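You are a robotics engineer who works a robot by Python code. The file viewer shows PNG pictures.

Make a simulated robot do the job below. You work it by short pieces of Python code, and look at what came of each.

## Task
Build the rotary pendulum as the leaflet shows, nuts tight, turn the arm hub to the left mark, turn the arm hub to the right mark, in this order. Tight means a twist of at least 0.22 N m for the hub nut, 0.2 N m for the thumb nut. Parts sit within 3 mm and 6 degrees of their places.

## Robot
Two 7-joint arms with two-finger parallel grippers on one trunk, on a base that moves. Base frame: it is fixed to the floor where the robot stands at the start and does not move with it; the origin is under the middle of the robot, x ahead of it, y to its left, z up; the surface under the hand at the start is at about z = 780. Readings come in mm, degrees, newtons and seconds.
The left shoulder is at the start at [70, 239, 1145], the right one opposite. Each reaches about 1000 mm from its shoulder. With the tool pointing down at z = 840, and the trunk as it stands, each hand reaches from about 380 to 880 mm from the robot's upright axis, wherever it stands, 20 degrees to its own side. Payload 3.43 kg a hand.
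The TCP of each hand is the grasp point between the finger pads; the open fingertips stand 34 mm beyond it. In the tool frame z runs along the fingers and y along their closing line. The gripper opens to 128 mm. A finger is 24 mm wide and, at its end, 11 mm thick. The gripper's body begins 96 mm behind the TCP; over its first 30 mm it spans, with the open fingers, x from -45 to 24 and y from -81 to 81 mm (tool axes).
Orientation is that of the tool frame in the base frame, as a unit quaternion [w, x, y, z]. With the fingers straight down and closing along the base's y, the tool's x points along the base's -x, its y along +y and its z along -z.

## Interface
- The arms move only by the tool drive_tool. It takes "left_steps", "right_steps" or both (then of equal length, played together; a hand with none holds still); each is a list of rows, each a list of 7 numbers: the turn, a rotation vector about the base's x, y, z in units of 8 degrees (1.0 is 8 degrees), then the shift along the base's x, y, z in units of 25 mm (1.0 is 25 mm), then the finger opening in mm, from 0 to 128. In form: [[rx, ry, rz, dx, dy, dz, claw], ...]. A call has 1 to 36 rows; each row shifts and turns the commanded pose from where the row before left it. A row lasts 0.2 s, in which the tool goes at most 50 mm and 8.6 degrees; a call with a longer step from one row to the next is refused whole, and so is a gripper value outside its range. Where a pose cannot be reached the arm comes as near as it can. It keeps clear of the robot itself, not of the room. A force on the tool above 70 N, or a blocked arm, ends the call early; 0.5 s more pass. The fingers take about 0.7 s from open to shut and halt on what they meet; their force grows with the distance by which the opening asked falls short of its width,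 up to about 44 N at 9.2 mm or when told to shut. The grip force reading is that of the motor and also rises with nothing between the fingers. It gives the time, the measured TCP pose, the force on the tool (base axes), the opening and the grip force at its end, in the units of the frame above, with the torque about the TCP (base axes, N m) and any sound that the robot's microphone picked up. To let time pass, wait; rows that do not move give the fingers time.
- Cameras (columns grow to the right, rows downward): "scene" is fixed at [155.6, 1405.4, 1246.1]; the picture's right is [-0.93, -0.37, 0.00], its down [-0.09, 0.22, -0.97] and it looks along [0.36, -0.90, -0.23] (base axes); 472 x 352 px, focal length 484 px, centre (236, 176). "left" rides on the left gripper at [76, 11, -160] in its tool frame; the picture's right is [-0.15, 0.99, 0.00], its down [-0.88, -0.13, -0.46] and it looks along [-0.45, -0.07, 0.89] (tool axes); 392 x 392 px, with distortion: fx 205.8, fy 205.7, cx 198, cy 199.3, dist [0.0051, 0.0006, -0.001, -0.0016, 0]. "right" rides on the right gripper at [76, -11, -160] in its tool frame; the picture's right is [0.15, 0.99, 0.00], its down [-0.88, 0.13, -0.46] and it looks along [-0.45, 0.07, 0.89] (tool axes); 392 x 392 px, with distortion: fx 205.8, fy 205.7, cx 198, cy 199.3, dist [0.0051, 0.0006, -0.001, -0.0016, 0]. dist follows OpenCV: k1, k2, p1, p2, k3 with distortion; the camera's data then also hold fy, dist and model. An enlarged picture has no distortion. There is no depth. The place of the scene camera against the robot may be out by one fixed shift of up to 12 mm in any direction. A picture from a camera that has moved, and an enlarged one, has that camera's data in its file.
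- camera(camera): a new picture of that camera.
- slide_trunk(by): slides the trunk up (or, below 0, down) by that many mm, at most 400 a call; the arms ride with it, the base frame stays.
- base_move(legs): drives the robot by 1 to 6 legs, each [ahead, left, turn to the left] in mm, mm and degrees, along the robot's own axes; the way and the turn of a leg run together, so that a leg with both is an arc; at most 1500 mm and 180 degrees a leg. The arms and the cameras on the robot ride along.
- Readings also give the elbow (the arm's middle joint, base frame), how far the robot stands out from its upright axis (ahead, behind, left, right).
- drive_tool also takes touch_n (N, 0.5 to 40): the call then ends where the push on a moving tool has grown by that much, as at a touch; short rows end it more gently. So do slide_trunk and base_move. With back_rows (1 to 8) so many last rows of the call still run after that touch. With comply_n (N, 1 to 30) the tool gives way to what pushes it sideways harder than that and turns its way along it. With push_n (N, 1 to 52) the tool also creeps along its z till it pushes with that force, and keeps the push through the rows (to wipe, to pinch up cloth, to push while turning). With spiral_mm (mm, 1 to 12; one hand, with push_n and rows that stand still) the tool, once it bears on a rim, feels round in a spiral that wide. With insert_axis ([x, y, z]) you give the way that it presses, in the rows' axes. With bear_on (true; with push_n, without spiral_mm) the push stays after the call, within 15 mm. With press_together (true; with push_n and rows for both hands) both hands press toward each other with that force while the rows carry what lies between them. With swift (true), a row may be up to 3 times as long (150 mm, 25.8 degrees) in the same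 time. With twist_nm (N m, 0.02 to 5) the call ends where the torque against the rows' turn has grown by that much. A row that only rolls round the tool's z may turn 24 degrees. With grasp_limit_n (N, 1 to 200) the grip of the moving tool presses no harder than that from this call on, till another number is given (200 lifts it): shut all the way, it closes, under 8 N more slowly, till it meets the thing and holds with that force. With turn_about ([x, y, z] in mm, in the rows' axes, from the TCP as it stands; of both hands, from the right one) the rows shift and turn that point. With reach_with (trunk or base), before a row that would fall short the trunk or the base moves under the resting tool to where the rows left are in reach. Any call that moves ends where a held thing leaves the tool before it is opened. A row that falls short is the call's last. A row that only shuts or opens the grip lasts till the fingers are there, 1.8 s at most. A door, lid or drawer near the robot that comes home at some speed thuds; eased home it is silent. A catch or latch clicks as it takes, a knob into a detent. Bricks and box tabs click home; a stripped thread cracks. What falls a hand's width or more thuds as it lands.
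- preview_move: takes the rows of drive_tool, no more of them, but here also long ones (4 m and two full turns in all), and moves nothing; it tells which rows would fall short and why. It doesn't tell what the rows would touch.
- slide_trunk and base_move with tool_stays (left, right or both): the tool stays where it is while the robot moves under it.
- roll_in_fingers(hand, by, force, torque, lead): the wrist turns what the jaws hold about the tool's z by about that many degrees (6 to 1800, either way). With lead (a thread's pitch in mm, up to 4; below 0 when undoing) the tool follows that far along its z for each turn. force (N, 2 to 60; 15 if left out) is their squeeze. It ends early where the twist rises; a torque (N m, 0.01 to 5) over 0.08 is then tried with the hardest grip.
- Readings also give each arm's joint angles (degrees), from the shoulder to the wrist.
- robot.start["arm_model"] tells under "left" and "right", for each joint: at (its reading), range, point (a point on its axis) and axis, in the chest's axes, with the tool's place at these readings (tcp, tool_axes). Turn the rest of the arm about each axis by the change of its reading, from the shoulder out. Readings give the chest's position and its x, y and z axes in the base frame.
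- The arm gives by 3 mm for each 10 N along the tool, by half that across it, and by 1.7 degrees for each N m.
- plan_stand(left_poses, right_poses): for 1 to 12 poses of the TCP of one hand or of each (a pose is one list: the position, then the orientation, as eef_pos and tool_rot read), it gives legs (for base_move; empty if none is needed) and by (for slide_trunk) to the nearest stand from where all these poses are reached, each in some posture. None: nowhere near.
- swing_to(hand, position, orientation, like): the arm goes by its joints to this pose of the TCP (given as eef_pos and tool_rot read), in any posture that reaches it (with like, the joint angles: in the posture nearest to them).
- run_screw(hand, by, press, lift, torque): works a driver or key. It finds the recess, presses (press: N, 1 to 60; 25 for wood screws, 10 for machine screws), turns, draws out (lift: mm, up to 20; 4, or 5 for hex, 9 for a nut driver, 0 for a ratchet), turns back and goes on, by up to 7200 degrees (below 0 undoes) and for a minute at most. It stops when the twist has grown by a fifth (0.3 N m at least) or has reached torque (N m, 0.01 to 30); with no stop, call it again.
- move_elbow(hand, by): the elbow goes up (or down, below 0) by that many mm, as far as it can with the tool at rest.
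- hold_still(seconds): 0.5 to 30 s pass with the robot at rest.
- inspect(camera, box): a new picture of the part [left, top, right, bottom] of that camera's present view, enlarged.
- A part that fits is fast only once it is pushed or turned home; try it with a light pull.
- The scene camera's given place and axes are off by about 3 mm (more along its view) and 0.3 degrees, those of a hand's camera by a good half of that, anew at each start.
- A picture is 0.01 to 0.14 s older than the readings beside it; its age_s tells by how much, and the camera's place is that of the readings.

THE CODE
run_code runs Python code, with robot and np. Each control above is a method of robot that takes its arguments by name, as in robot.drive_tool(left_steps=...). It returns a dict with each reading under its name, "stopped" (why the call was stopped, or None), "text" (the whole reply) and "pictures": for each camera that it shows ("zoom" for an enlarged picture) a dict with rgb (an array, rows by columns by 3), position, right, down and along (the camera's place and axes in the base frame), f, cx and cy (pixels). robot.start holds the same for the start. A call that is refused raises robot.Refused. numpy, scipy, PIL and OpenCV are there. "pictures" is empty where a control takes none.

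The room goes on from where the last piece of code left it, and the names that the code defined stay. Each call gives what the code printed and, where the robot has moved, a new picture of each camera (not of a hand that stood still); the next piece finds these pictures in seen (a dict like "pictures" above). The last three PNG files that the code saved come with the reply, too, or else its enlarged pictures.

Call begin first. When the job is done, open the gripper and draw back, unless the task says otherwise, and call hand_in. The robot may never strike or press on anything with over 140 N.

Request:
begin()

```text
The code runs in /workdir/runs/start0.
time: 0.0
left_eef_pos: [380.6, 411.7, 1273.8]
left_tool_rot: [-0.001, 0.0, 1.0, -0.002]
left_wrist_force: [0.1, 0.6, 1.1]
left_torque: [0.02, 0.02, 0.05]
left_gripper_width: 128.4
left_finger_force: 0.1
left_joint angles: [-0.9, 125.8, 34.0, 108.1, -44.6, 103.7, -144.6]
left_elbow: [99.5, 576.6, 1411.2]
right_eef_pos: [441.2, 19.2, 1269.9]
right_tool_rot: [-0.001, 0.0, 1.0, -0.001]
right_wrist_force: [0.1, -0.4, 1.1]
right_torque: [-0.02, 0.0, 0.02]
right_gripper_width: 128.1
right_finger_force: 0.0
right_joint angles: [116.8, 9.4, -64.7, 93.1, -59.0, 115.1, -83.2]
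right_elbow: [445.4, -277.3, 1351.9]
trunk travel left (down, up): [-625.0, 315.0]
robot x, y, heading: [1.7, -1.2, -0.1]
stands out: [531.0, 299.0, 667.0, 352.0]
chest position: [3.2, 0.9, 1144.0]
chest axes: [[1.0, 0.0, -0.003], [0.0, 1.0, -0.0016], [0.003, 0.0016, 1.0]]
at 0 s; pictures: scene, right, left
```

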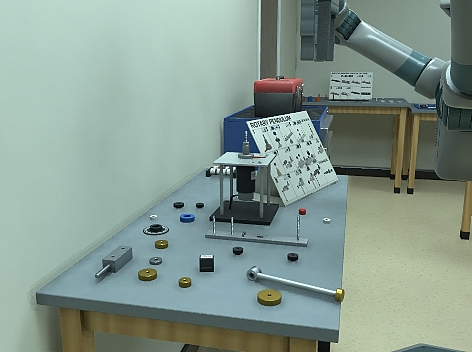

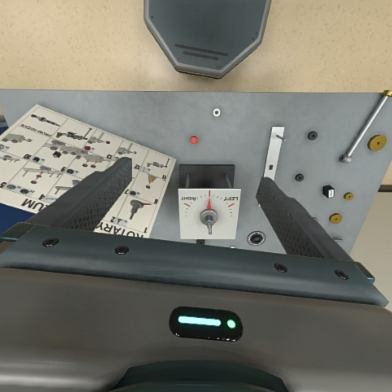

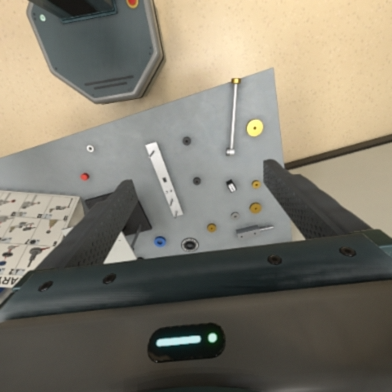

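```python
import numpy as np
from PIL import Image
print(robot.start.keys())
print(robot.start['arm_model'])
for k,v in robot.start['pictures'].items():
    print(k,{a:b for a,b in v.items() if a!='rgb'})
r=robot.inspect(camera='scene',box=[240,105,345,210])
print(r['text'])
print({a:b for a,b in r['pictures']['zoom'].items() if a!='rgb'}, r['pictures']['zoom']['rgb'].shape)
r=robot.inspect(camera='right',box=[0,90,190,250])
```

```text
dict_keys(['stopped', 'text', 'time', 'left_eef_pos', 'left_tool_rot', 'left_wrist_force', 'left_torque', 'left_gripper_width', 'left_finger_force', 'left_joint angles', 'left_elbow', 'right_eef_pos', 'right_tool_rot', 'right_wrist_force', 'right_torque', 'right_gripper_width', 'right_finger_force', 'right_joint angles', 'right_elbow', 'trunk travel left (down, up)', 'robot x, y, heading', 'stands out', 'chest position', 'chest axes', 'pictures', 'arm_model'])
{'left': {'at': [-0.88, 125.75, 34.03, 108.05, -44.64, 103.73, -144.65], 'range': [[-66.0, 170.0], [-23.0, 147.0], [-147.0, 147.0], [2.0, 144.0], [-164.0, 164.0], [-115.0, 115.0], [-172.0, 172.0]], 'point': [[66.6, 161.4, 0.8], [66.6, 237.6, 0.9], [67.5, 341.8, 76.2], [96.9, 574.2, 266.3], [190.8, 535.4, 314.8], [371.8, 406.6, 369.7], [372.1, 406.7, 314.7]], 'axis': [[0.0, -1.0, -0.0016], [0.9999, 0.0, -0.0124], [-0.0073, -0.8106, -0.5855], [0.5512, 0.4853, -0.6787], [-0.791, 0.5627, -0.24], [0.5787, 0.8155, 0.0047], [-0.005, -0.0022, 1.0]], 'slides': [False, False, False, False, False, False, False], 'tcp': [373.0, 407.1, 133.7], 'tool_axes': [[-1.0, 0.0002, -0.005], [0.0002, 1.0, 0.0023], [0.005, 0.0022, -1.0]]}, 'right': {'at': [116.82, 9.42, -64.66, 93.05, -58.97, 115.09, -83.22], 'range': [[-66.0, 170.0], [-23.0, 147.0], [-147.0, 147.0], [2.0, 144.0], [-164.0, 164.0], [-115.0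, 115.0], [-172.0, 172.0]], 'point': [[66.6, -165.1, 0.3], [66.6, -241.3, 0.2], [179.6, -262.4, 57.7], [441.1, -282.7, 206.5], [457.9, -189.7, 267.7], [432.9, 15.9, 365.1], [433.2, 16.0, 310.1]], 'axis': [[0.0, -1.0, -0.0016], [0.4538, 0.0014, -0.8911], [0.8791, -0.1644, 0.4474], [-0.4726, -0.4235, 0.7728], [-0.1091, 0.8983, 0.4256], [-0.993, -0.1183, -0.0049], [0.0047, 0.0023, -1.0]], 'slides': [False, False, False, False, False, False, False], 'tcp': [434.1, 16.4, 129.2], 'tool_axes': [[-1.0, -0.0003, -0.0047], [-0.0003, 1.0, 0.0023], [0.0047, 0.0023, -1.0]]}}
scene {'position': array([ 155.6, 1405.4, 1246.1]), 'right': array([-0.9302, -0.3671,  0.    ]), 'down': array([-0.0861,  0.2183, -0.9721]), 'along': array([ 0.3569, -0.9042, -0.2346]), 'f': 483.6, 'cx': 236.0, 'cy': 176.0, 'age_s': 0.018}
right {'position': array([ 365.5,    8.8, 1429.8]), 'right': array([-0.1473,  0.9891, -0.001 ]), 'down': array([0.8815, 0.1317, 0.4534]), 'along': array([ 0.4486,  0.066 , -0.8913]), 'f': 205.8, 'cx': 198.0, 'cy': 199.3, 'fy': 205.7, 'dist': array([ 0.0051,  0.0006, -0.001 , -0.0016,  0.    ]), 'model': 'radial', 'age_s': 0.03}
left {'position': array([ 305.7,  422.8, 1433.4]), 'right': array([1.468e-01, 9.892e-01, 5.000e-04]), 'down': array([ 0.881 , -0.1309,  0.4548]), 'along': array([ 0.4499, -0.0664, -0.8906]), 'f': 205.8, 'cx': 198.0, 'cy': 199.3, 'fy': 205.7, 'dist': array([ 0.0051,  0.0006, -0.001 , -0.0016,  0.    ]), 'model': 'radial', 'age_s': 0.041}
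3.35 times; it has an f, cx and cy of its own
{'position': array([ 155.6, 1405.4, 1246.1]), 'right': array([-0.9302, -0.3671,  0.    ]), 'down': array([-0.0861,  0.2183, -0.9721]), 'along': array([ 0.3569, -0.9042, -0.2346]), 'f': 1621.1, 'cx': 46.6, 'cy': 238.0, 'age_s': 0.018} (352, 472, 3)
at 0 s; pictures: 002_zoom.png, 003_zoom.png
```

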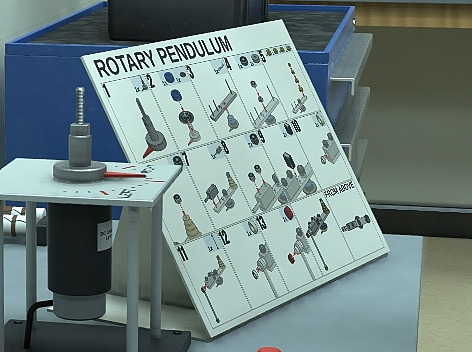

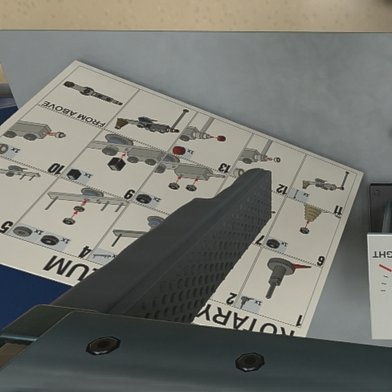

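```python
import cv2
from scipy.spatial.transform import Rotation as Rot
np.set_printoptions(precision=2,suppress=True,linewidth=160)
def ray(p,u,v):
    if 'dist' in p and p.get('dist') is not None:
        K=np.array([[p['f'],0,p['cx']],[0,p.get('fy',p['f']),p['cy']],[0,0,1]])
        x,y=cv2.undistortPoints(np.array([[[u,v]]],float),K,np.array(p['dist'],float))[0,0]
    else:
        x=(u-p['cx'])/p['f']; y=(v-p['cy'])/p.get('fy',p['f'])
    d=np.array(p['along'])+x*np.array(p['right'])+y*np.array(p['down'])
    return np.array(p['position'],float),d/np.linalg.norm(d)
def onz(p,u,v,z):
    o,d=ray(p,u,v); return o+d*(z-o[2])/d[2]
def tri(*obs):
    A=np.zeros((3,3));b=np.zeros(3);rs=[]
    for p,u,v in obs:
        o,d=ray(p,u,v);M=np.eye(3)-np.outer(d,d);A+=M;b+=M@o;rs.append((o,M))
    X=np.linalg.solve(A,b)
    return X,[round(float(np.linalg.norm(M@(X-o))),2) for o,M in rs]
def proj(p,X):
    d=np.array(X,float)-p['position']
    c=np.array([d@p['right'],d@p['down'],d@p['along']])
    if 'dist' in p and p.get('dist') is not None:
        K=np.array([[p['f'],0,p['cx']],[0,p.get('fy',p['f']),p['cy']],[0,0,1]])
        return cv2.projectPoints(c[None],np.zeros(3),np.zeros(3),K,np.array(p['dist'],float))[0][0,0]
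    return np.array([p['cx']+p['f']*c[0]/c[2],p['cy']+p.get('fy',p['f'])*c[1]/c[2]])
S0=robot.start['pictures']
zs=robot.inspect(camera='scene',box=[240,105,345,210])['pictures']['zoom']
zr=r['pictures']['zoom']
print(tri((zs,389,253),(zr,77,61)))
print(tri((zs,212,338),(zr,363,172)))
print(tri((zs,80,88),(S0['right'],210,222)))
print(tri((S0['scene'],302,211),(S0['right'],194,140),(S0['left'],85,177)))
print(tri((S0['scene'],269,296),(S0['right'],377,143),(S0['left'],255,128)))
print(tri((S0['scene'],326,220),(S0['right'],217,112),(S0['left'],90,148)))
z1=robot.inspect(camera='scene',box=[85,180,225,300])['pictures']['zoom']
z2=robot.inspect(camera='scene',box=[195,190,355,315])['pictures']['zoom']
```

```text
(array([ 457.33, -434.84,  788.55]), [1.86, 1.86])
(array([554.26, -33.45, 789.64]), [0.76, 0.76])
(array([ 635.37,   78.33, 1032.83]), [14.1, 14.1])
(array([489.51,  16.13, 793.57]), [2.79, 1.94, 4.33])
(array([416.75, 573.12, 791.67]), [2.65, 4.0, 5.08])
(array([402.89,  69.66, 792.41]), [0.88, 1.54, 2.19])
at 0 s; pictures: 004_zoom.png, 005_zoom.png, 006_zoom.png
```

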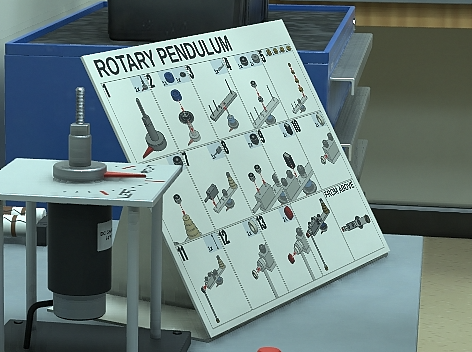

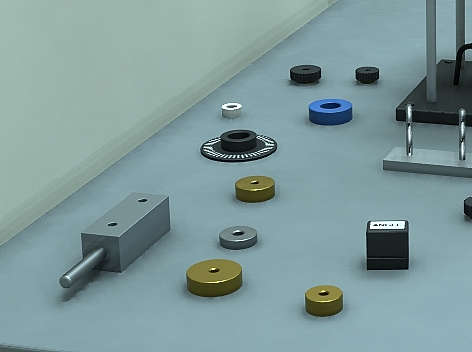

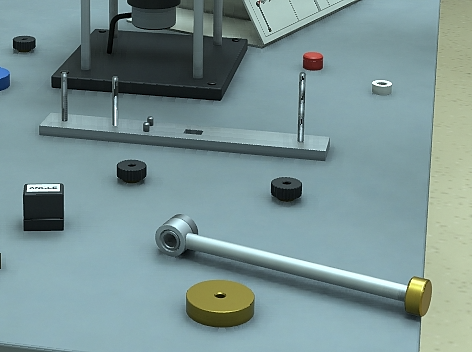

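```python
ST=dict(robot.start)
def upd(r):
    for k,v in r.items():
        if k not in('pictures',): ST[k]=v
    return r
def q2R(q): return Rot.from_quat([q[1],q[2],q[3],q[0]]).as_matrix()
def R2q(R):
    q=Rot.from_matrix(R).as_quat(); return [float(q[3]),float(q[0]),float(q[1]),float(q[2])]
def pose(h): return np.array(ST[h+'_eef_pos'],float), q2R(ST[h+'_tool_rot'])
GR={'left':128,'right':128}
def Rz(a): return Rot.from_euler('z',a,degrees=True).as_matrix()
def Rx(a): return Rot.from_euler('x',a,degrees=True).as_matrix()
def Ry(a): return Rot.from_euler('y',a,degrees=True).as_matrix()
RD=np.diag([-1.,1,-1])
def rows_between(p0,R0,p1,R1,g,step=40,rstep=8,n=None):
    dp=np.array(p1,float)-p0; rv=Rot.from_matrix(R1@R0.T).as_rotvec(degrees=True)
    if n is None: n=max(1,int(np.ceil(np.linalg.norm(dp)/step)),int(np.ceil(np.linalg.norm(rv)/rstep)))
    return [list(map(float,list(rv/n/8)+list(dp/n/25)+[g]))]*n
def show(h,r=None):
    p,R=pose(h)
    print(h,'t',ST['time'],'pos',p,'z',R[:,2].round(3),'y',R[:,1].round(3),'F',ST[h+'_wrist_force'],'T',ST[h+'_torque'],'w',ST[h+'_gripper_width'],'gf',ST[h+'_finger_force'],'stop',ST['stopped'])
def extra(r):
    known=('time:','left_','right_','trunk travel','robot x','stands out','chest ')
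    t=[l for l in r['text'].split('\n') if not l.startswith(known) and l.strip()]
    if t: print('  >>',' | '.join(t))
def go(h,p1=None,R1=None,g=None,step=40,rstep=8,n=None,quiet=False,**kw):
    p0,R0=pose(h)
    if p1 is None:p1=p0
    if R1 is None:R1=R0
    if g is not None: GR[h]=g
    rows=rows_between(p0,R0,p1,R1,GR[h],step,rstep,n)
    while rows:
        r=upd(robot.drive_tool(**{h+'_steps':rows[:36]},**kw)); rows=rows[36:]
        if r['stopped']: break
    if not quiet: show(h);extra(r)
    return r
def prev(h,p1,R1):
    p0,R0=pose(h)
    rows=rows_between(p0,R0,p1,R1,GR[h],50,8.5)
    r=robot.preview_move(**{h+'_steps':rows[:36]}); print(r['text']); return r
CAM={}
for h in('left','right'):
    p,R=pose(h);c=S0[h]
    CAM[h]=(R.T@(c['position']-p),R.T@np.array([c['right'],c['down'],c['along']]).T)
    print(h,CAM[h])
def campose(h,cpos,along,down):
    along=np.array(along,float);along/=np.linalg.norm(along)
    down=np.array(down,float);down-=along*(down@along);down/=np.linalg.norm(down)
    right=np.cross(down,along)
    R=np.array([right,down,along]).T@CAM[h][1].T
    U,_,Vt=np.linalg.svd(R);R=U@Vt
    return np.array(cpos)-R@CAM[h][0],R
A=np.array([554.3,-33.5,789.6]);B=np.array([457.3,-434.8,788.6])
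ex=(B-A)/np.linalg.norm(B-A)
o,d=ray(zs,81,57);TL=o+d*((A-o)@ex)/(d@ex);print(TL,np.linalg.norm(TL-A),np.linalg.norm(B-A))
o,d=ray(zs,282,19);TR=o+d*((B-o)@ex)/(d@ex);print(TR)
ey=(TL-A)/np.linalg.norm(TL-A);nl=np.cross(ex,ey);print(ex,ey,nl)
```

```text
left (array([  75.22,   10.46, -159.49]), array([[-0.15, -0.88, -0.45],
       [ 0.99, -0.13, -0.06],
       [-0.  , -0.46,  0.89]]))
right (array([  76.02,  -10.72, -159.73]), array([[ 0.15, -0.88, -0.45],
       [ 0.99,  0.13,  0.07],
       [-0.  , -0.46,  0.89]]))
[ 701.94  -69.83 1047.49] 299.37303933545513 412.85795378071623
[ 599.13 -469.73 1049.89]
[-0.23 -0.97 -0.  ] [ 0.49 -0.12  0.86] [-0.84  0.2   0.51]
at 0 s; pictures: none, as the robot has not moved
```

```python
LC=(A+TR)/2
for tilt,pos in((25,[440,-215,1130]),(35,[450,-220,1100]),(15,[420,-210,1130])):
    R=Rz(-13.5)@Ry(-tilt)@RD
    print(R[:,2],(np.array(pos)-LC)@nl, np.array(pos)+R@CAM['right'][0])
    prev('right',pos,R)
```

```text
[ 0.41 -0.1  -0.91] 228.66158395124455 [ 304.87 -193.58 1242.63]
every row is in reach
[ 0.56 -0.13 -0.82] 204.0435621860091 [ 297.86 -194.5  1187.24]
right hand would fall short: row 6 (row 6: joint 4 at its end (1 is at the shoulder); short by 20.0 mm and 3.0 degrees; the last pose is in reach with the trunk moved by -50.0 mm; with reach_with the robot looks for a place from which the rows are in reach)
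[ 0.25 -0.06 -0.97] 246.41981208595337 [ 305.9  -193.63 1264.61]
every row is in reach
at 0 s; pictures: scene
```

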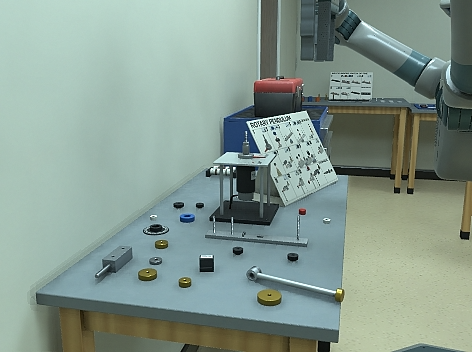

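```python
R=Rz(-13.5)@Ry(-28)@RD
r=go('right',[470,-225,1120],R)
print(r['text'])
```

```text
right t 2.9 pos [ 470.4 -225.8 1121.7] z [ 0.46 -0.11 -0.88] y [0.23 0.97 0.  ] F [0.1, -0.8, 0.7] T [-0.04, -0.04, 0.0] w 128.1 gf 0.0 stop None
  >> right joints allow a turn about the tool's z of: [250.0, -90.0]
time: 2.9
left_eef_pos: [381.9, 409.0, 1274.9]
left_tool_rot: [-0.001, 0.0, 1.0, -0.002]
left_wrist_force: [0.3, 0.5, 0.0]
left_torque: [0.02, 0.02, 0.03]
left_gripper_width: 128.4
left_finger_force: 0.1
left_joint angles: [-1.0, 125.6, 34.0, 108.0, -44.7, 103.7, -144.7]
left_elbow: [100.7, 576.4, 1409.4]
right_eef_pos: [470.4, -225.8, 1121.7]
right_tool_rot: [0.241, 0.115, 0.963, -0.028]
right_wrist_force: [0.1, -0.8, 0.7]
right_torque: [-0.04, -0.04, 0.0]
right_gripper_width: 128.1
right_finger_force: 0.0
right_joint angles: [120.2, 48.1, -86.9, 138.1, -85.0, 98.3, -77.8]
right_elbow: [336.2, -538.2, 1302.0]
right joints allow a turn about the tool's z of: [250.0, -90.0]
trunk travel left (down, up): [-625.0, 315.0]
robot x, y, heading: [1.7, -1.2, -0.1]
stands out: [512.0, 299.0, 666.0, 607.0]
chest position: [2.2, 0.3, 1144.8]
chest axes: [[1.0, -0.0001, -0.0026], [0.0001, 1.0, -0.0006], [0.0026, 0.0006, 1.0]]
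at 3 s; pictures: scene, right
```

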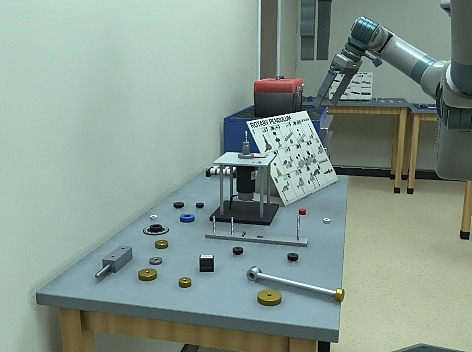

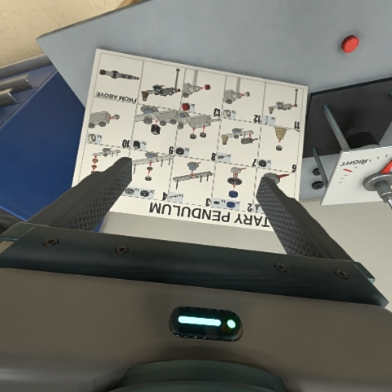

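```python
p,R=pose('right')
r=go('right',p+ey*75-nl*50,R)
def zoom(cam,X,half=33):
    pc=robot.camera(camera=cam)['pictures'][cam]
    u,v=proj(pc,X)
    W=pc['rgb'].shape[1];H=pc['rgb'].shape[0]
    u=min(max(u,half),W-half);v=min(max(v,half),H-half)
    return robot.inspect(camera=cam,box=[int(round(u-half)),int(round(v-half)),int(round(u+half)),int(round(v+half))])['pictures']['zoom']
def rectify(p,O,e1,e2,w,h,s):
    # O top-left, e1 right, e2 down, s px/mm
    xs,ys=np.meshgrid(np.arange(int(w*s))/s,np.arange(int(h*s))/s)
    X=O+xs[...,None]*e1+ys[...,None]*e2-p['position']
    c=np.stack([X@p['right'],X@p['down'],X@p['along']],-1)
    x=c[...,0]/c[...,2];y=c[...,1]/c[...,2]
    if p.get('dist') is not None:
        k1,k2,p1,p2,k3=p['dist'];r2=x*x+y*y;f=1+k1*r2+k2*r2*r2
        x,y=x*f+2*p1*x*y+p2*(r2+2*x*x),y*f+p1*(r2+2*y*y)+2*p2*x*y
    return cv2.remap(np.ascontiguousarray(p['rgb']),(p['cx']+p['f']*x).astype('f4'),(p['cy']+p.get('fy',p['f'])*y).astype('f4'),cv2.INTER_CUBIC)
pc=robot.camera(camera='right')['pictures']['right']
Image.fromarray(rectify(pc,TL-10*ex+10*ey,ex,-ey,433,320,2)).save('leaf.png')
```

```text
right t 4.1 pos [ 547.3 -245.3 1160.9] z [ 0.46 -0.11 -0.88] y [0.23 0.97 0.  ] F [-0.5, -0.2, 0.4] T [0.02, -0.02, 0.04] w 128.1 gf 0.0 stop None
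  >> right joints allow a turn about the tool's z of: [260.0, -70.0]
at 4 s; pictures: scene, right, leaf.png
```

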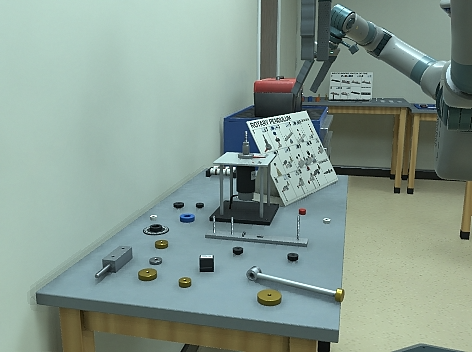

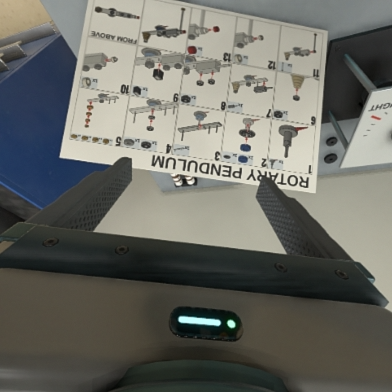

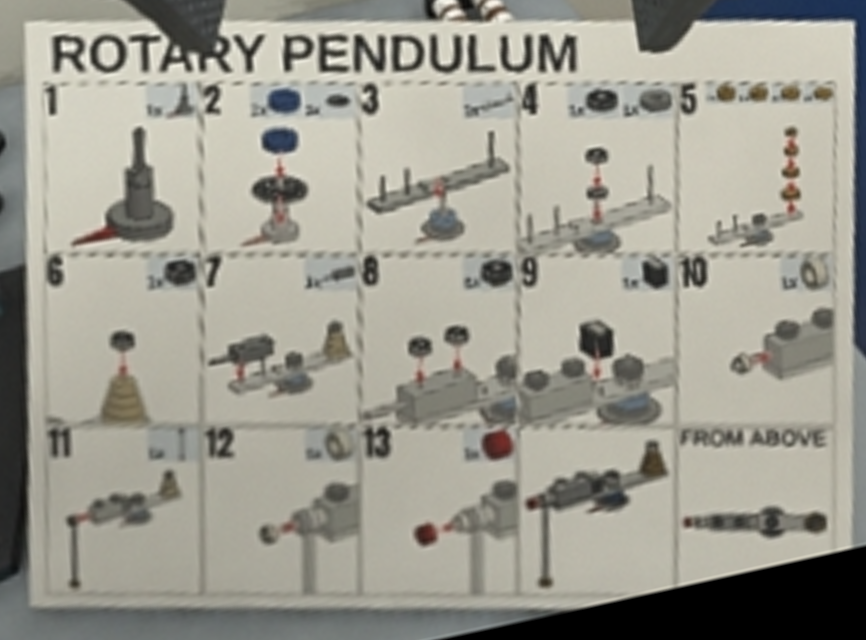

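```python
O0=TL-10*ex+10*ey
def panel(i,j,s=5):
    O=O0+ex*(22+79.2*j-2)-ey*(41+85.5*i-2)
    z=zoom('right',O+ex*41.5-ey*44.5,half=36)
    return rectify(z,O,ex,-ey,84,90,s)
P={(i,j):panel(i,j,6) for i in range(2) for j in range(5)}
Image.fromarray(np.hstack([P[0,0],P[0,1],P[0,2]])).save('a.png')
Image.fromarray(np.hstack([P[0,3],P[0,4],P[1,0]])).save('b.png')
Image.fromarray(np.vstack([np.hstack([P[1,1],P[1,2]]),np.hstack([P[1,3],P[1,4]])])).save('c.png')
```

```text
at 4 s; pictures: a.png, b.png, c.png
```

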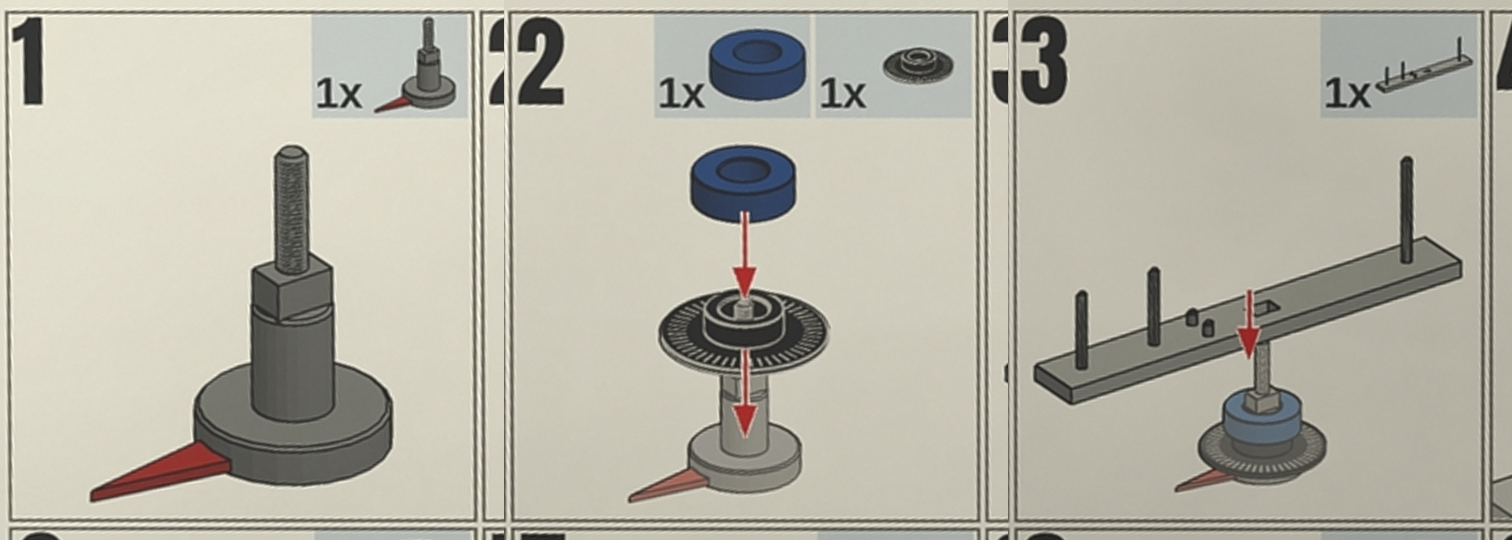

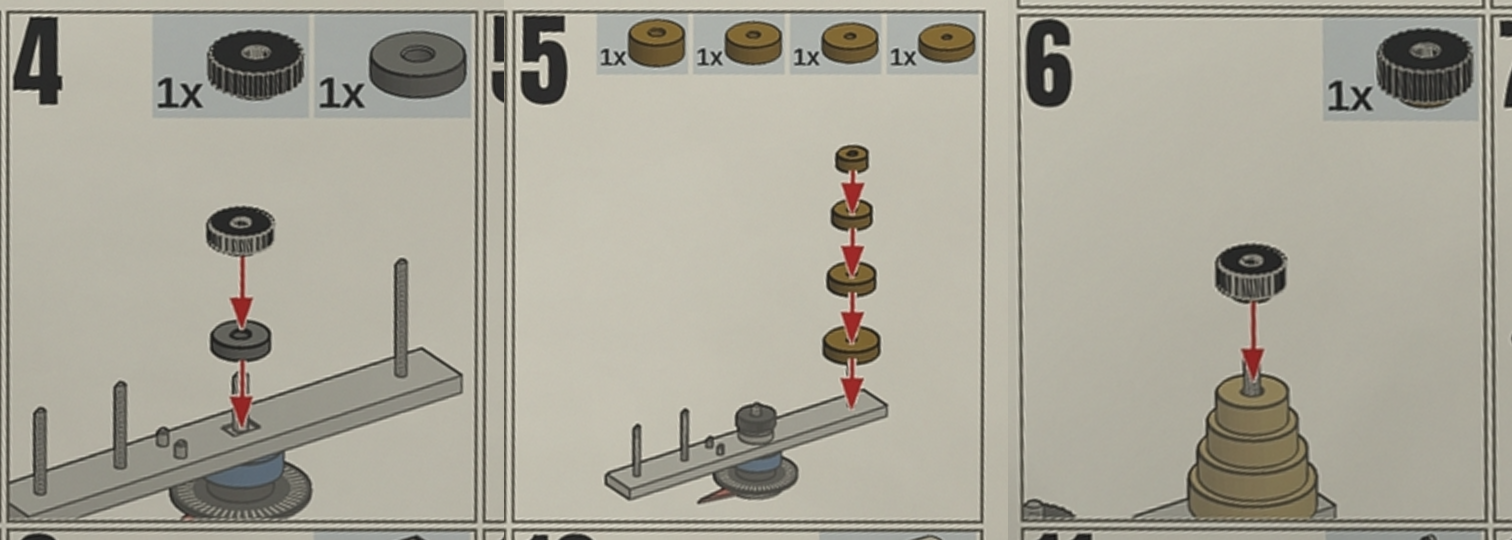

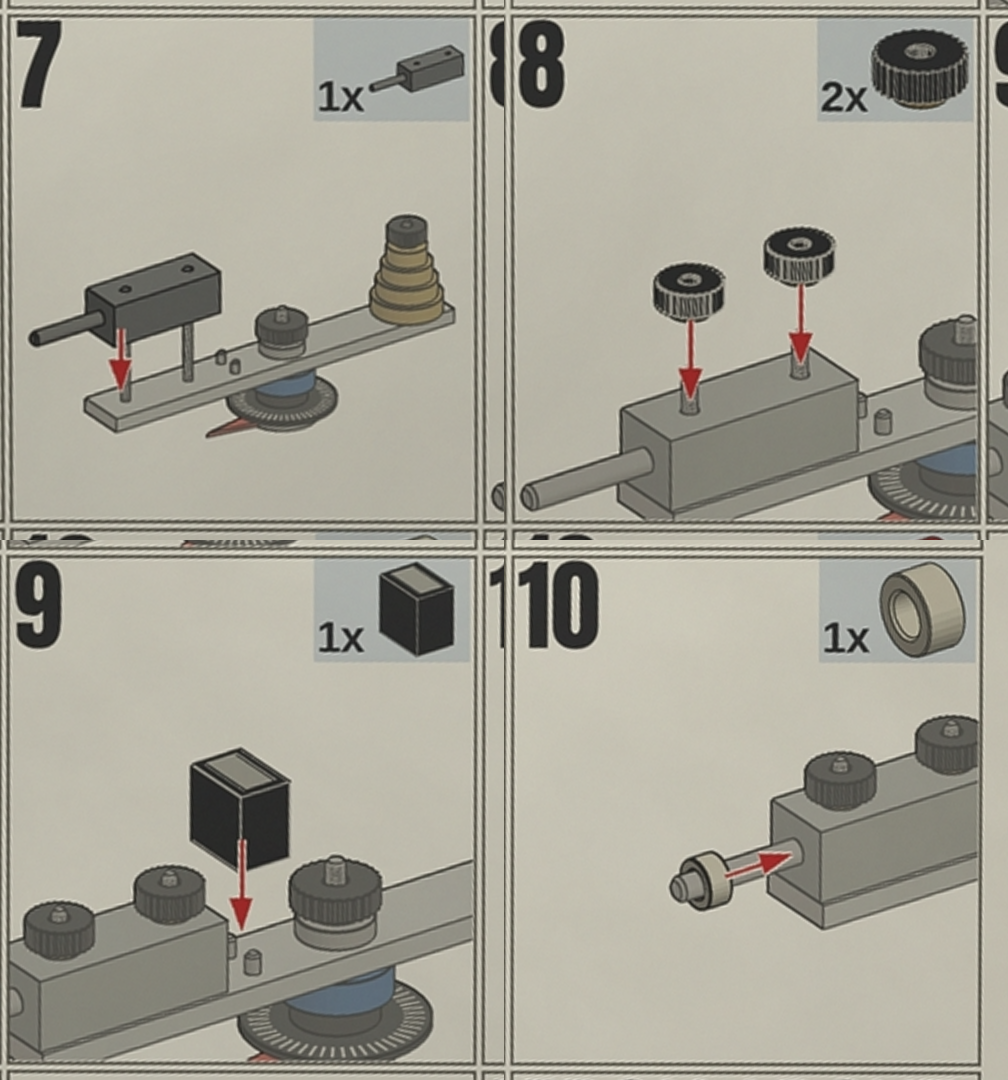

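```python
p,R=pose('right')
r=go('right',p-ey*90-nl*10,R)
for j in range(5): P[2,j]=panel(2,j,6)
Image.fromarray(np.hstack([P[2,0],P[2,1],P[2,2]])).save('a.png')
Image.fromarray(np.hstack([panel(2,3,9),panel(2,4,9)])).save('b.png')
```

```text
right t 5.3 pos [ 512.2 -235.4 1079. ] z [ 0.46 -0.11 -0.88] y [0.24 0.97 0.  ] F [0.2, 0.4, 0.3] T [0.05, -0.02, 0.04] w 128.1 gf 0.0 stop None
  >> right joints allow a turn about the tool's z of: [250.0, -90.0]
at 5 s; pictures: scene, right, a.png, b.png
```

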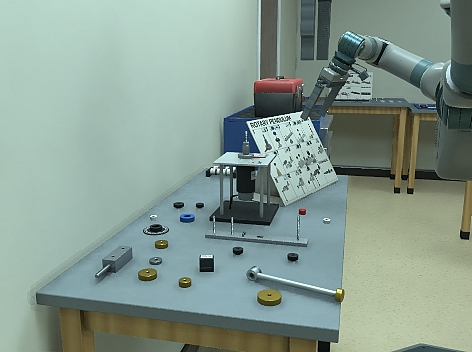

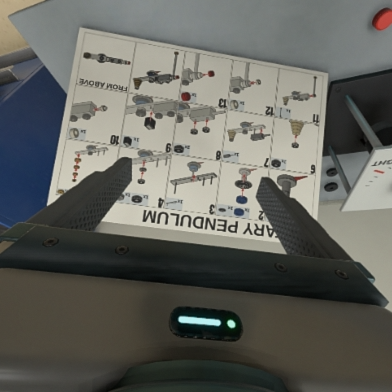

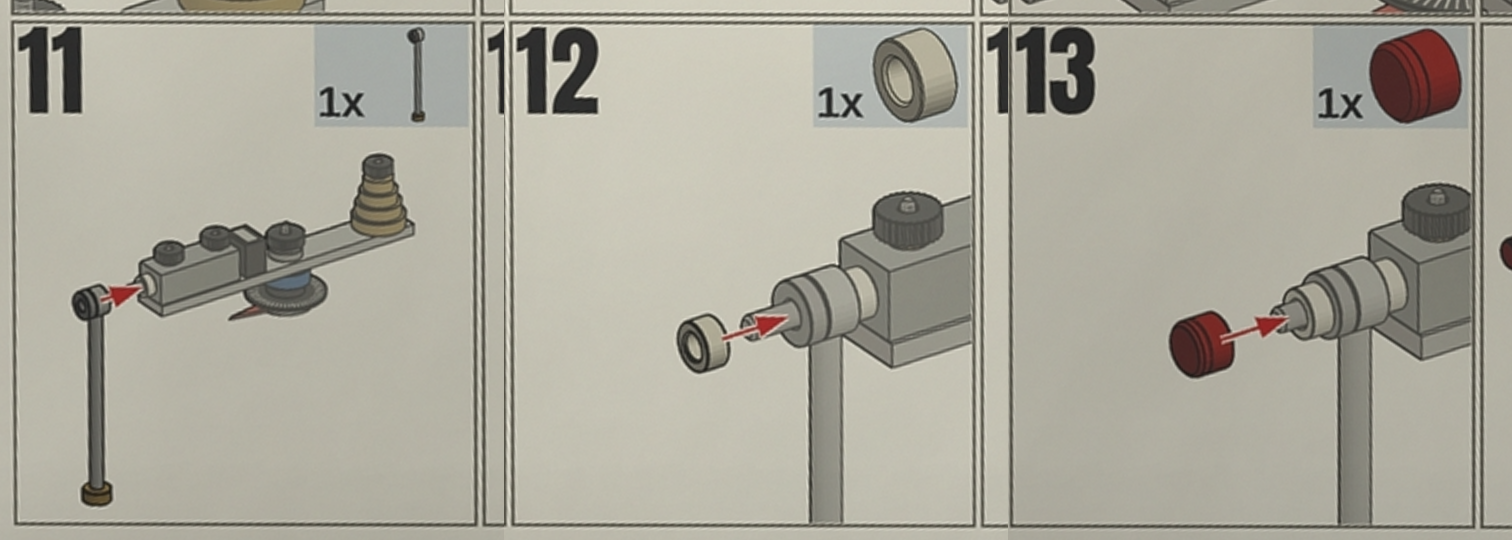

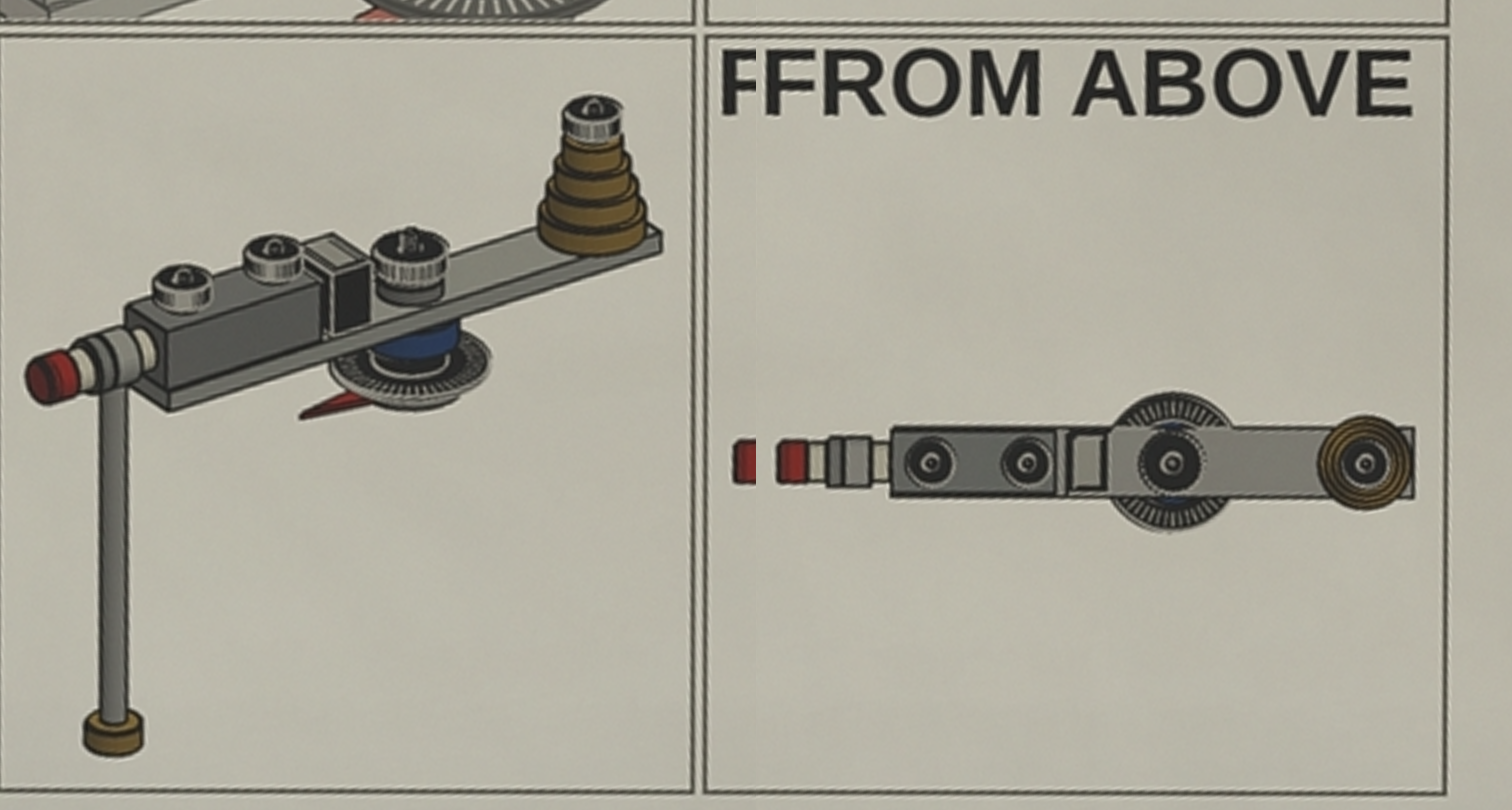

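```python
L0=S0['left'];SC=S0['scene']
rough={'red':((302,210),(85,176)),'collarA':((326,219),(90,148)),'wA':((269,295),(255,128)),'nut1':((292,256),(187,141)),'nut2':((238,250),(197,181)),
'sensor':((207,257),(231,185)),'wD':((185,280),(256,185)),'wB':((147,272),(256,208)),'washer':((155,259),(235,215)),'wC':((161,242),(212,227)),'disc':((155,227),(190,244)),'blue':((187,216),(160,241)),
'pendhub':((254,273),(231,153)),'pendbob':((339,295),(236,80)),'block':((117,254),(249,232))}
RP={}
for k,(a,b) in rough.items():
    X,e=tri((SC,*a),(L0,*b));RP[k]=X;print(k,X,e)
for k,a in {'collarB':(154,216),'nut3':(178,204),'nut4':(200,204)}.items():
    RP[k]=onz(SC,*a,793);print(k,RP[k])
go('right',[470,-120,1150],RD)
go('left',[540,420,1080],RD)
```

```text
red [486.04  24.97 800.85] [1.26, 1.26]
collarA [402.67  73.99 797.65] [1.02, 1.02]
wA [415.98 575.78 797.41] [2.38, 2.38]
nut1 [424.21 371.31 797.23] [1.78, 1.78]
nut2 [556.79 381.67 796.82] [2.33, 2.33]
sensor [584.04 491.27 815.82] [2.12, 2.12]
wD [600.38 575.18 796.83] [2.11, 2.11]
wB [691.27 573.86 797.94] [0.05, 0.05]
washer [714.19 499.29 793.61] [1.79, 1.79]
wC [750.18 410.3  798.47] [1.25, 1.25]
disc [821.6  316.1  796.37] [3.55, 3.55]
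blue [783.21 204.49 800.25] [0.54, 0.54]
pendhub [476.31 499.26 801.62] [4.49, 4.49]
pendbob [286.74 528.33 798.53] [1.18, 1.18]
block [785.48 544.09 811.68] [2.97, 2.97]
collarB [885.59 220.32 793.  ]
nut3 [877.54  85.23 793.  ]
nut4 [811.63  59.21 793.  ]
right t 6.6 pos [ 468.  -120.4 1152. ] z [ 0. -0. -1.] y [-0.  1. -0.] F [0.5, 0.4, 0.9] T [0.0, -0.01, 0.0] w 128.1 gf 0.0 stop None
  >> right joints allow a turn about the tool's z of: [310.0, -80.0]
left t 9.3 pos [ 539.   418.4 1080.5] z [ 0.  0. -1.] y [-0.  1.  0.] F [-0.8, 0.1, -0.1] T [0.01, -0.01, 0.01] w 128.4 gf 0.0 stop None
  >> left joints allow a turn about the tool's z of: [30.0, -330.0]
at 9 s; pictures: scene, right, left
```

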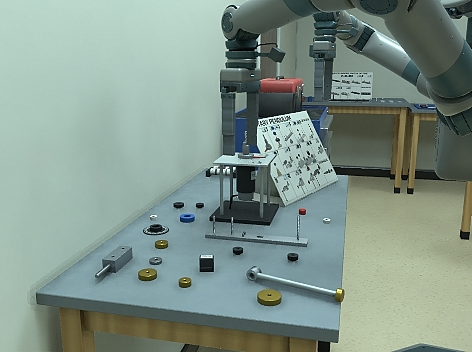

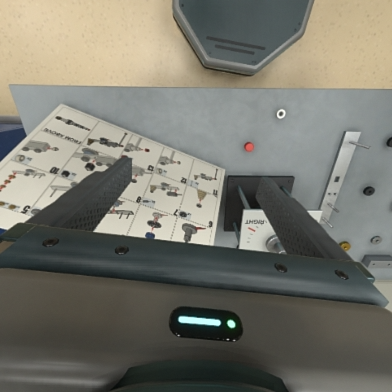

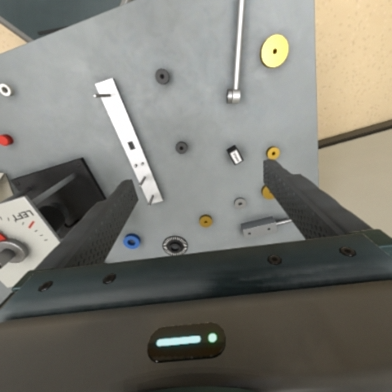

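```python
def zoomat(cam,X,half=33,pc=None):
    if pc is None: pc=robot.camera(camera=cam)['pictures'][cam]
    u,v=proj(pc,X)
    W=pc['rgb'].shape[1];H=pc['rgb'].shape[0]
    hu=half*W/H
    u=min(max(u,hu),W-hu);v=min(max(v,half),H-half)
    return robot.inspect(camera=cam,box=[int(round(u-hu)),int(round(v-half)),int(round(u+hu)),int(round(v+half))])['pictures']['zoom']
def sheet(ims,name='a.png',cols=3,labels=None,sc=1):
    ims=[np.array(i['rgb'] if isinstance(i,dict) else i).copy() for i in ims]
    if sc!=1: ims=[cv2.resize(i,None,fx=sc,fy=sc,interpolation=cv2.INTER_CUBIC) for i in ims]
    h=max(i.shape[0] for i in ims);w=max(i.shape[1] for i in ims)
    cols=min(cols,len(ims));rows=(len(ims)+cols-1)//cols
    out=np.zeros((rows*h,cols*w,3),np.uint8)
    for k,i in enumerate(ims):
        if labels: cv2.putText(i,str(labels[k]),(4,16),cv2.FONT_HERSHEY_SIMPLEX,0.55,(255,0,255),1)
        out[k//cols*h:k//cols*h+i.shape[0],k%cols*w:k%cols*w+i.shape[1]]=i
    Image.fromarray(out).save(name)
pc=robot.camera(camera='left')['pictures']['left']
names=['wA','nut1','nut2','sensor','pendhub','washer','wC','disc','blue']
Z={k:zoomat('left',RP[k],pc=pc) for k in names}
sheet([Z[k] for k in names],labels=names)
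```

```text
at 9 s; pictures: a.png
```

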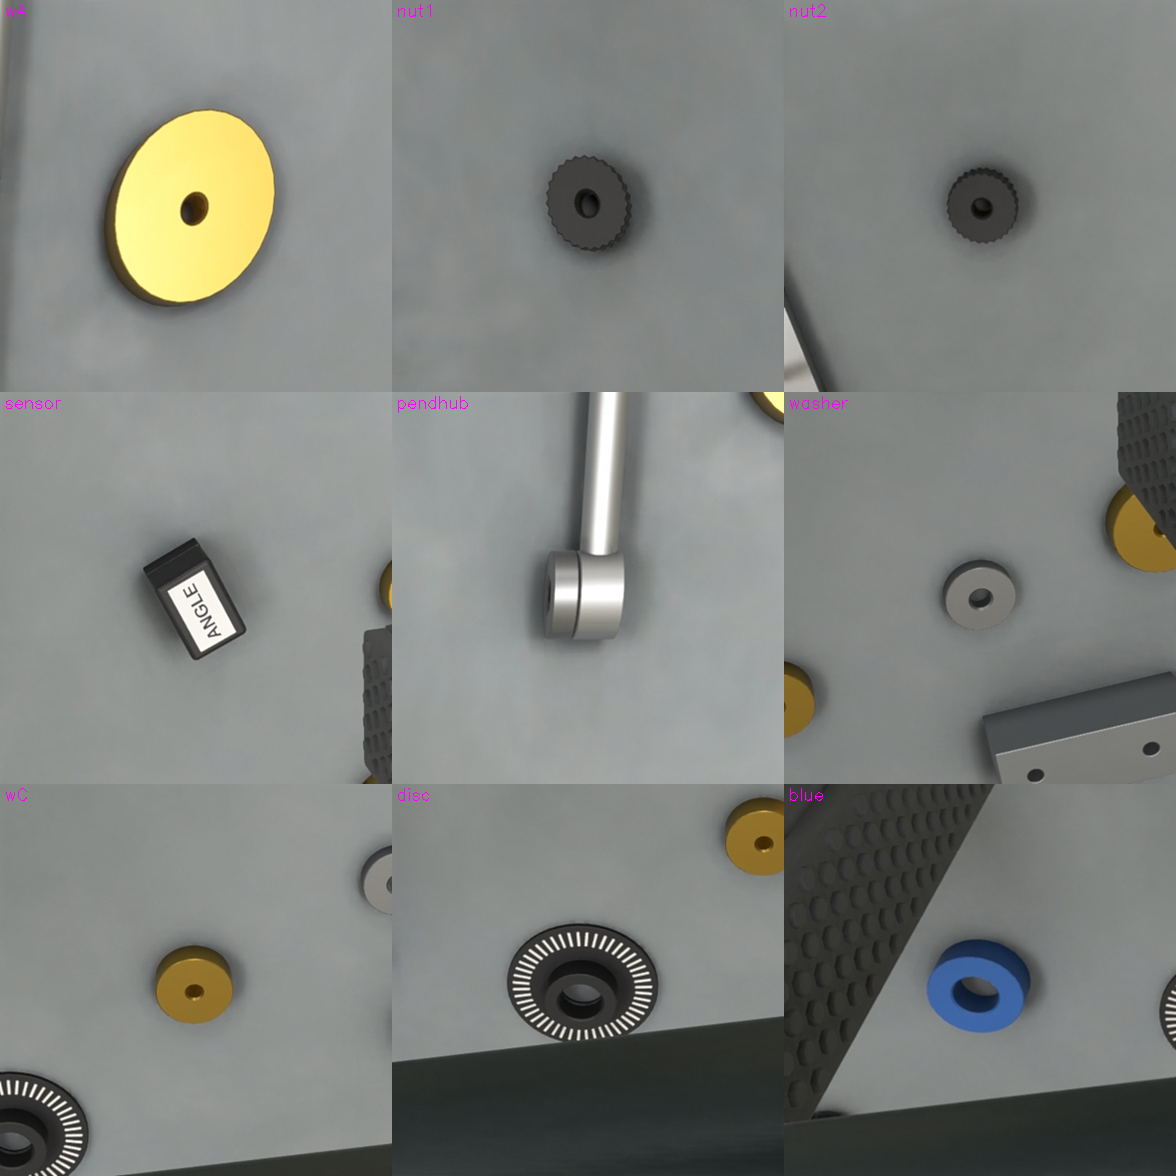

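```python
OBS=[]  # (hand,name,zoom picture)
def toolpose_from_cam(h,p):
    Rc=np.array([p['right'],p['down'],p['along']]).T
    U,_,Vt=np.linalg.svd(Rc@CAM[h][1].T);R=U@Vt
    return p['position']-R@CAM[h][0],R
def visible(pc,X,m=20):
    d=np.array(X)-pc['position']
    if d@pc['along']<=0: return False
    u,v=proj(pc,X)
    if not(m<u<392-m and m<v<235): return False
    if v>145 and not(150<u<250): return False
    return True
def survey(h,names,half=33):
    pc=robot.camera(camera=h)['pictures'][h]
    got=[]
    for k in names:
        if visible(pc,RP[k]):
            z=zoomat(h,RP[k],half,pc);OBS.append((h,k,z));got.append(k)
    print('saw',got);return pc
left_names=['wA','nut1','nut2','sensor','pendhub','washer','wC','disc','blue','wB','wD','block']
for k in names: OBS.append(('left',k,Z[k]))
PCS=[]
for pos,yaw in(([700,490,930],0),([670,510,930],90),([600,490,930],180),([620,470,1000],240)):
    go('left',pos,Rz(yaw)@RD)
    PCS.append(survey('left',left_names))
sheet(PCS,cols=2)
```

```text
left t 11.0 pos [700.1 490.2 928.4] z [-0. -0. -1.] y [ 0.  1. -0.] F [-0.1, -0.4, 0.0] T [0.03, -0.01, 0.02] w 128.4 gf 0.1 stop None
  >> left joints allow a turn about the tool's z of: [0.0, -350.0]
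saw ['nut2', 'sensor', 'washer', 'wC', 'wB', 'wD', 'block']
left t 14.2 pos [669.5 510.9 930.9] z [-0.01  0.   -1.  ] y [-1.   -0.    0.01] F [0.1, -1.0, 1.0] T [0.02, 0.0, -0.02] w 128.4 gf 0.1 stop None
  >> left joints allow a turn about the tool's z of: [90.0, -260.0]
saw ['nut2', 'sensor', 'pendhub', 'washer', 'wC', 'wB', 'wD']
left t 17.1 pos [599.4 490.2 930.6] z [ 0.  0. -1.] y [ 0. -1. -0.] F [0.1, 0.0, -0.6] T [-0.02, 0.0, -0.01] w 128.4 gf 0.0 stop None
  >> left joints allow a turn about the tool's z of: [190.0, -170.0]
saw ['sensor', 'pendhub', 'washer', 'wB']
left t 19.1 pos [620.6 470.6 999.7] z [-0.01  0.   -1.  ] y [ 0.87 -0.5  -0.01] F [-0.5, -0.6, 0.8] T [0.0, 0.02, 0.01] w 128.4 gf 0.0 stop None
  >> left joints allow a turn about the tool's z of: [250.0, -100.0]
saw ['nut2', 'sensor', 'washer', 'wC', 'disc', 'wB', 'wD', 'block']
at 19 s; pictures: scene, left, a.png
```

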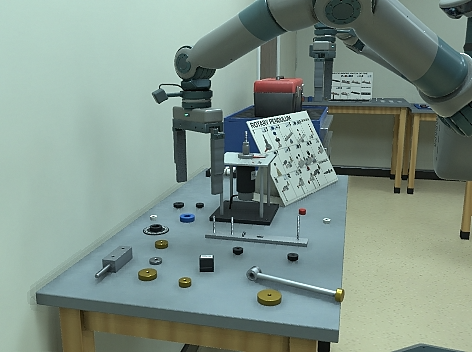

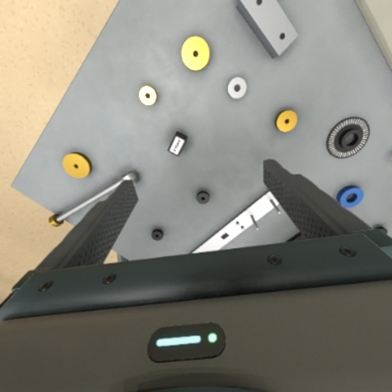

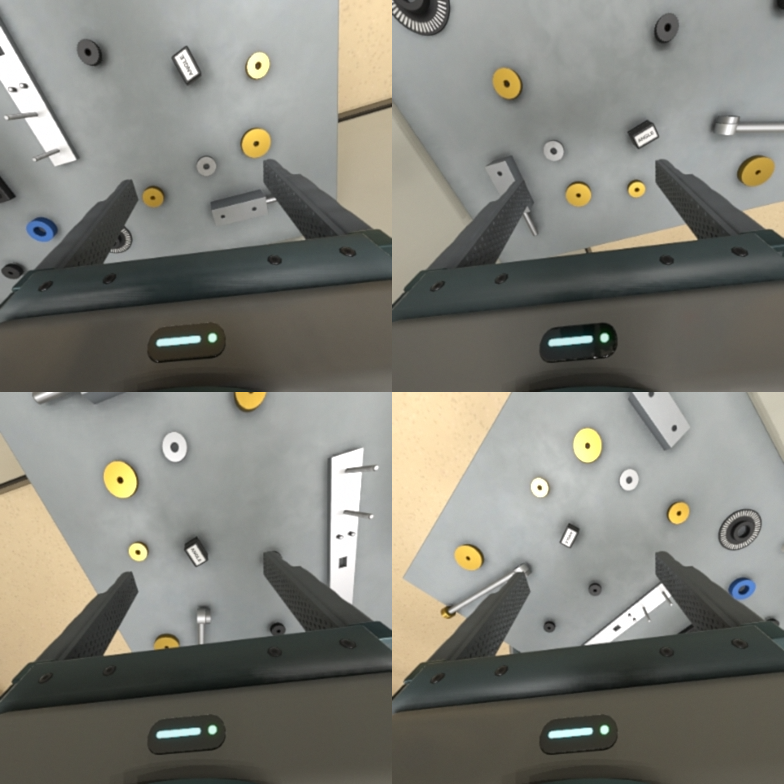

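```python
EX=np.array([1.,0,0]);EY=np.array([0,1.,0]);EZ=np.array([0,0,1.])
def topview(p,C,half=25,s=6):
    # picture: up = +x, left = +y (as the robot sees the table)
    return rectify(p,np.array(C,float)+half*EX+half*EY,-EY,-EX,2*half,2*half,s)
ims=[];lab=[]
for k in ['wB','wD','wC','washer','sensor']:
    row=[topview(z,RP[k],25,5) for h,n,z in OBS if n==k]
    row+= [np.zeros_like(row[0])]*(5-len(row))
    ims+=row;lab+=[k]*5
sheet(ims,cols=5,labels=lab)
```

```text
at 19 s; pictures: a.png
```

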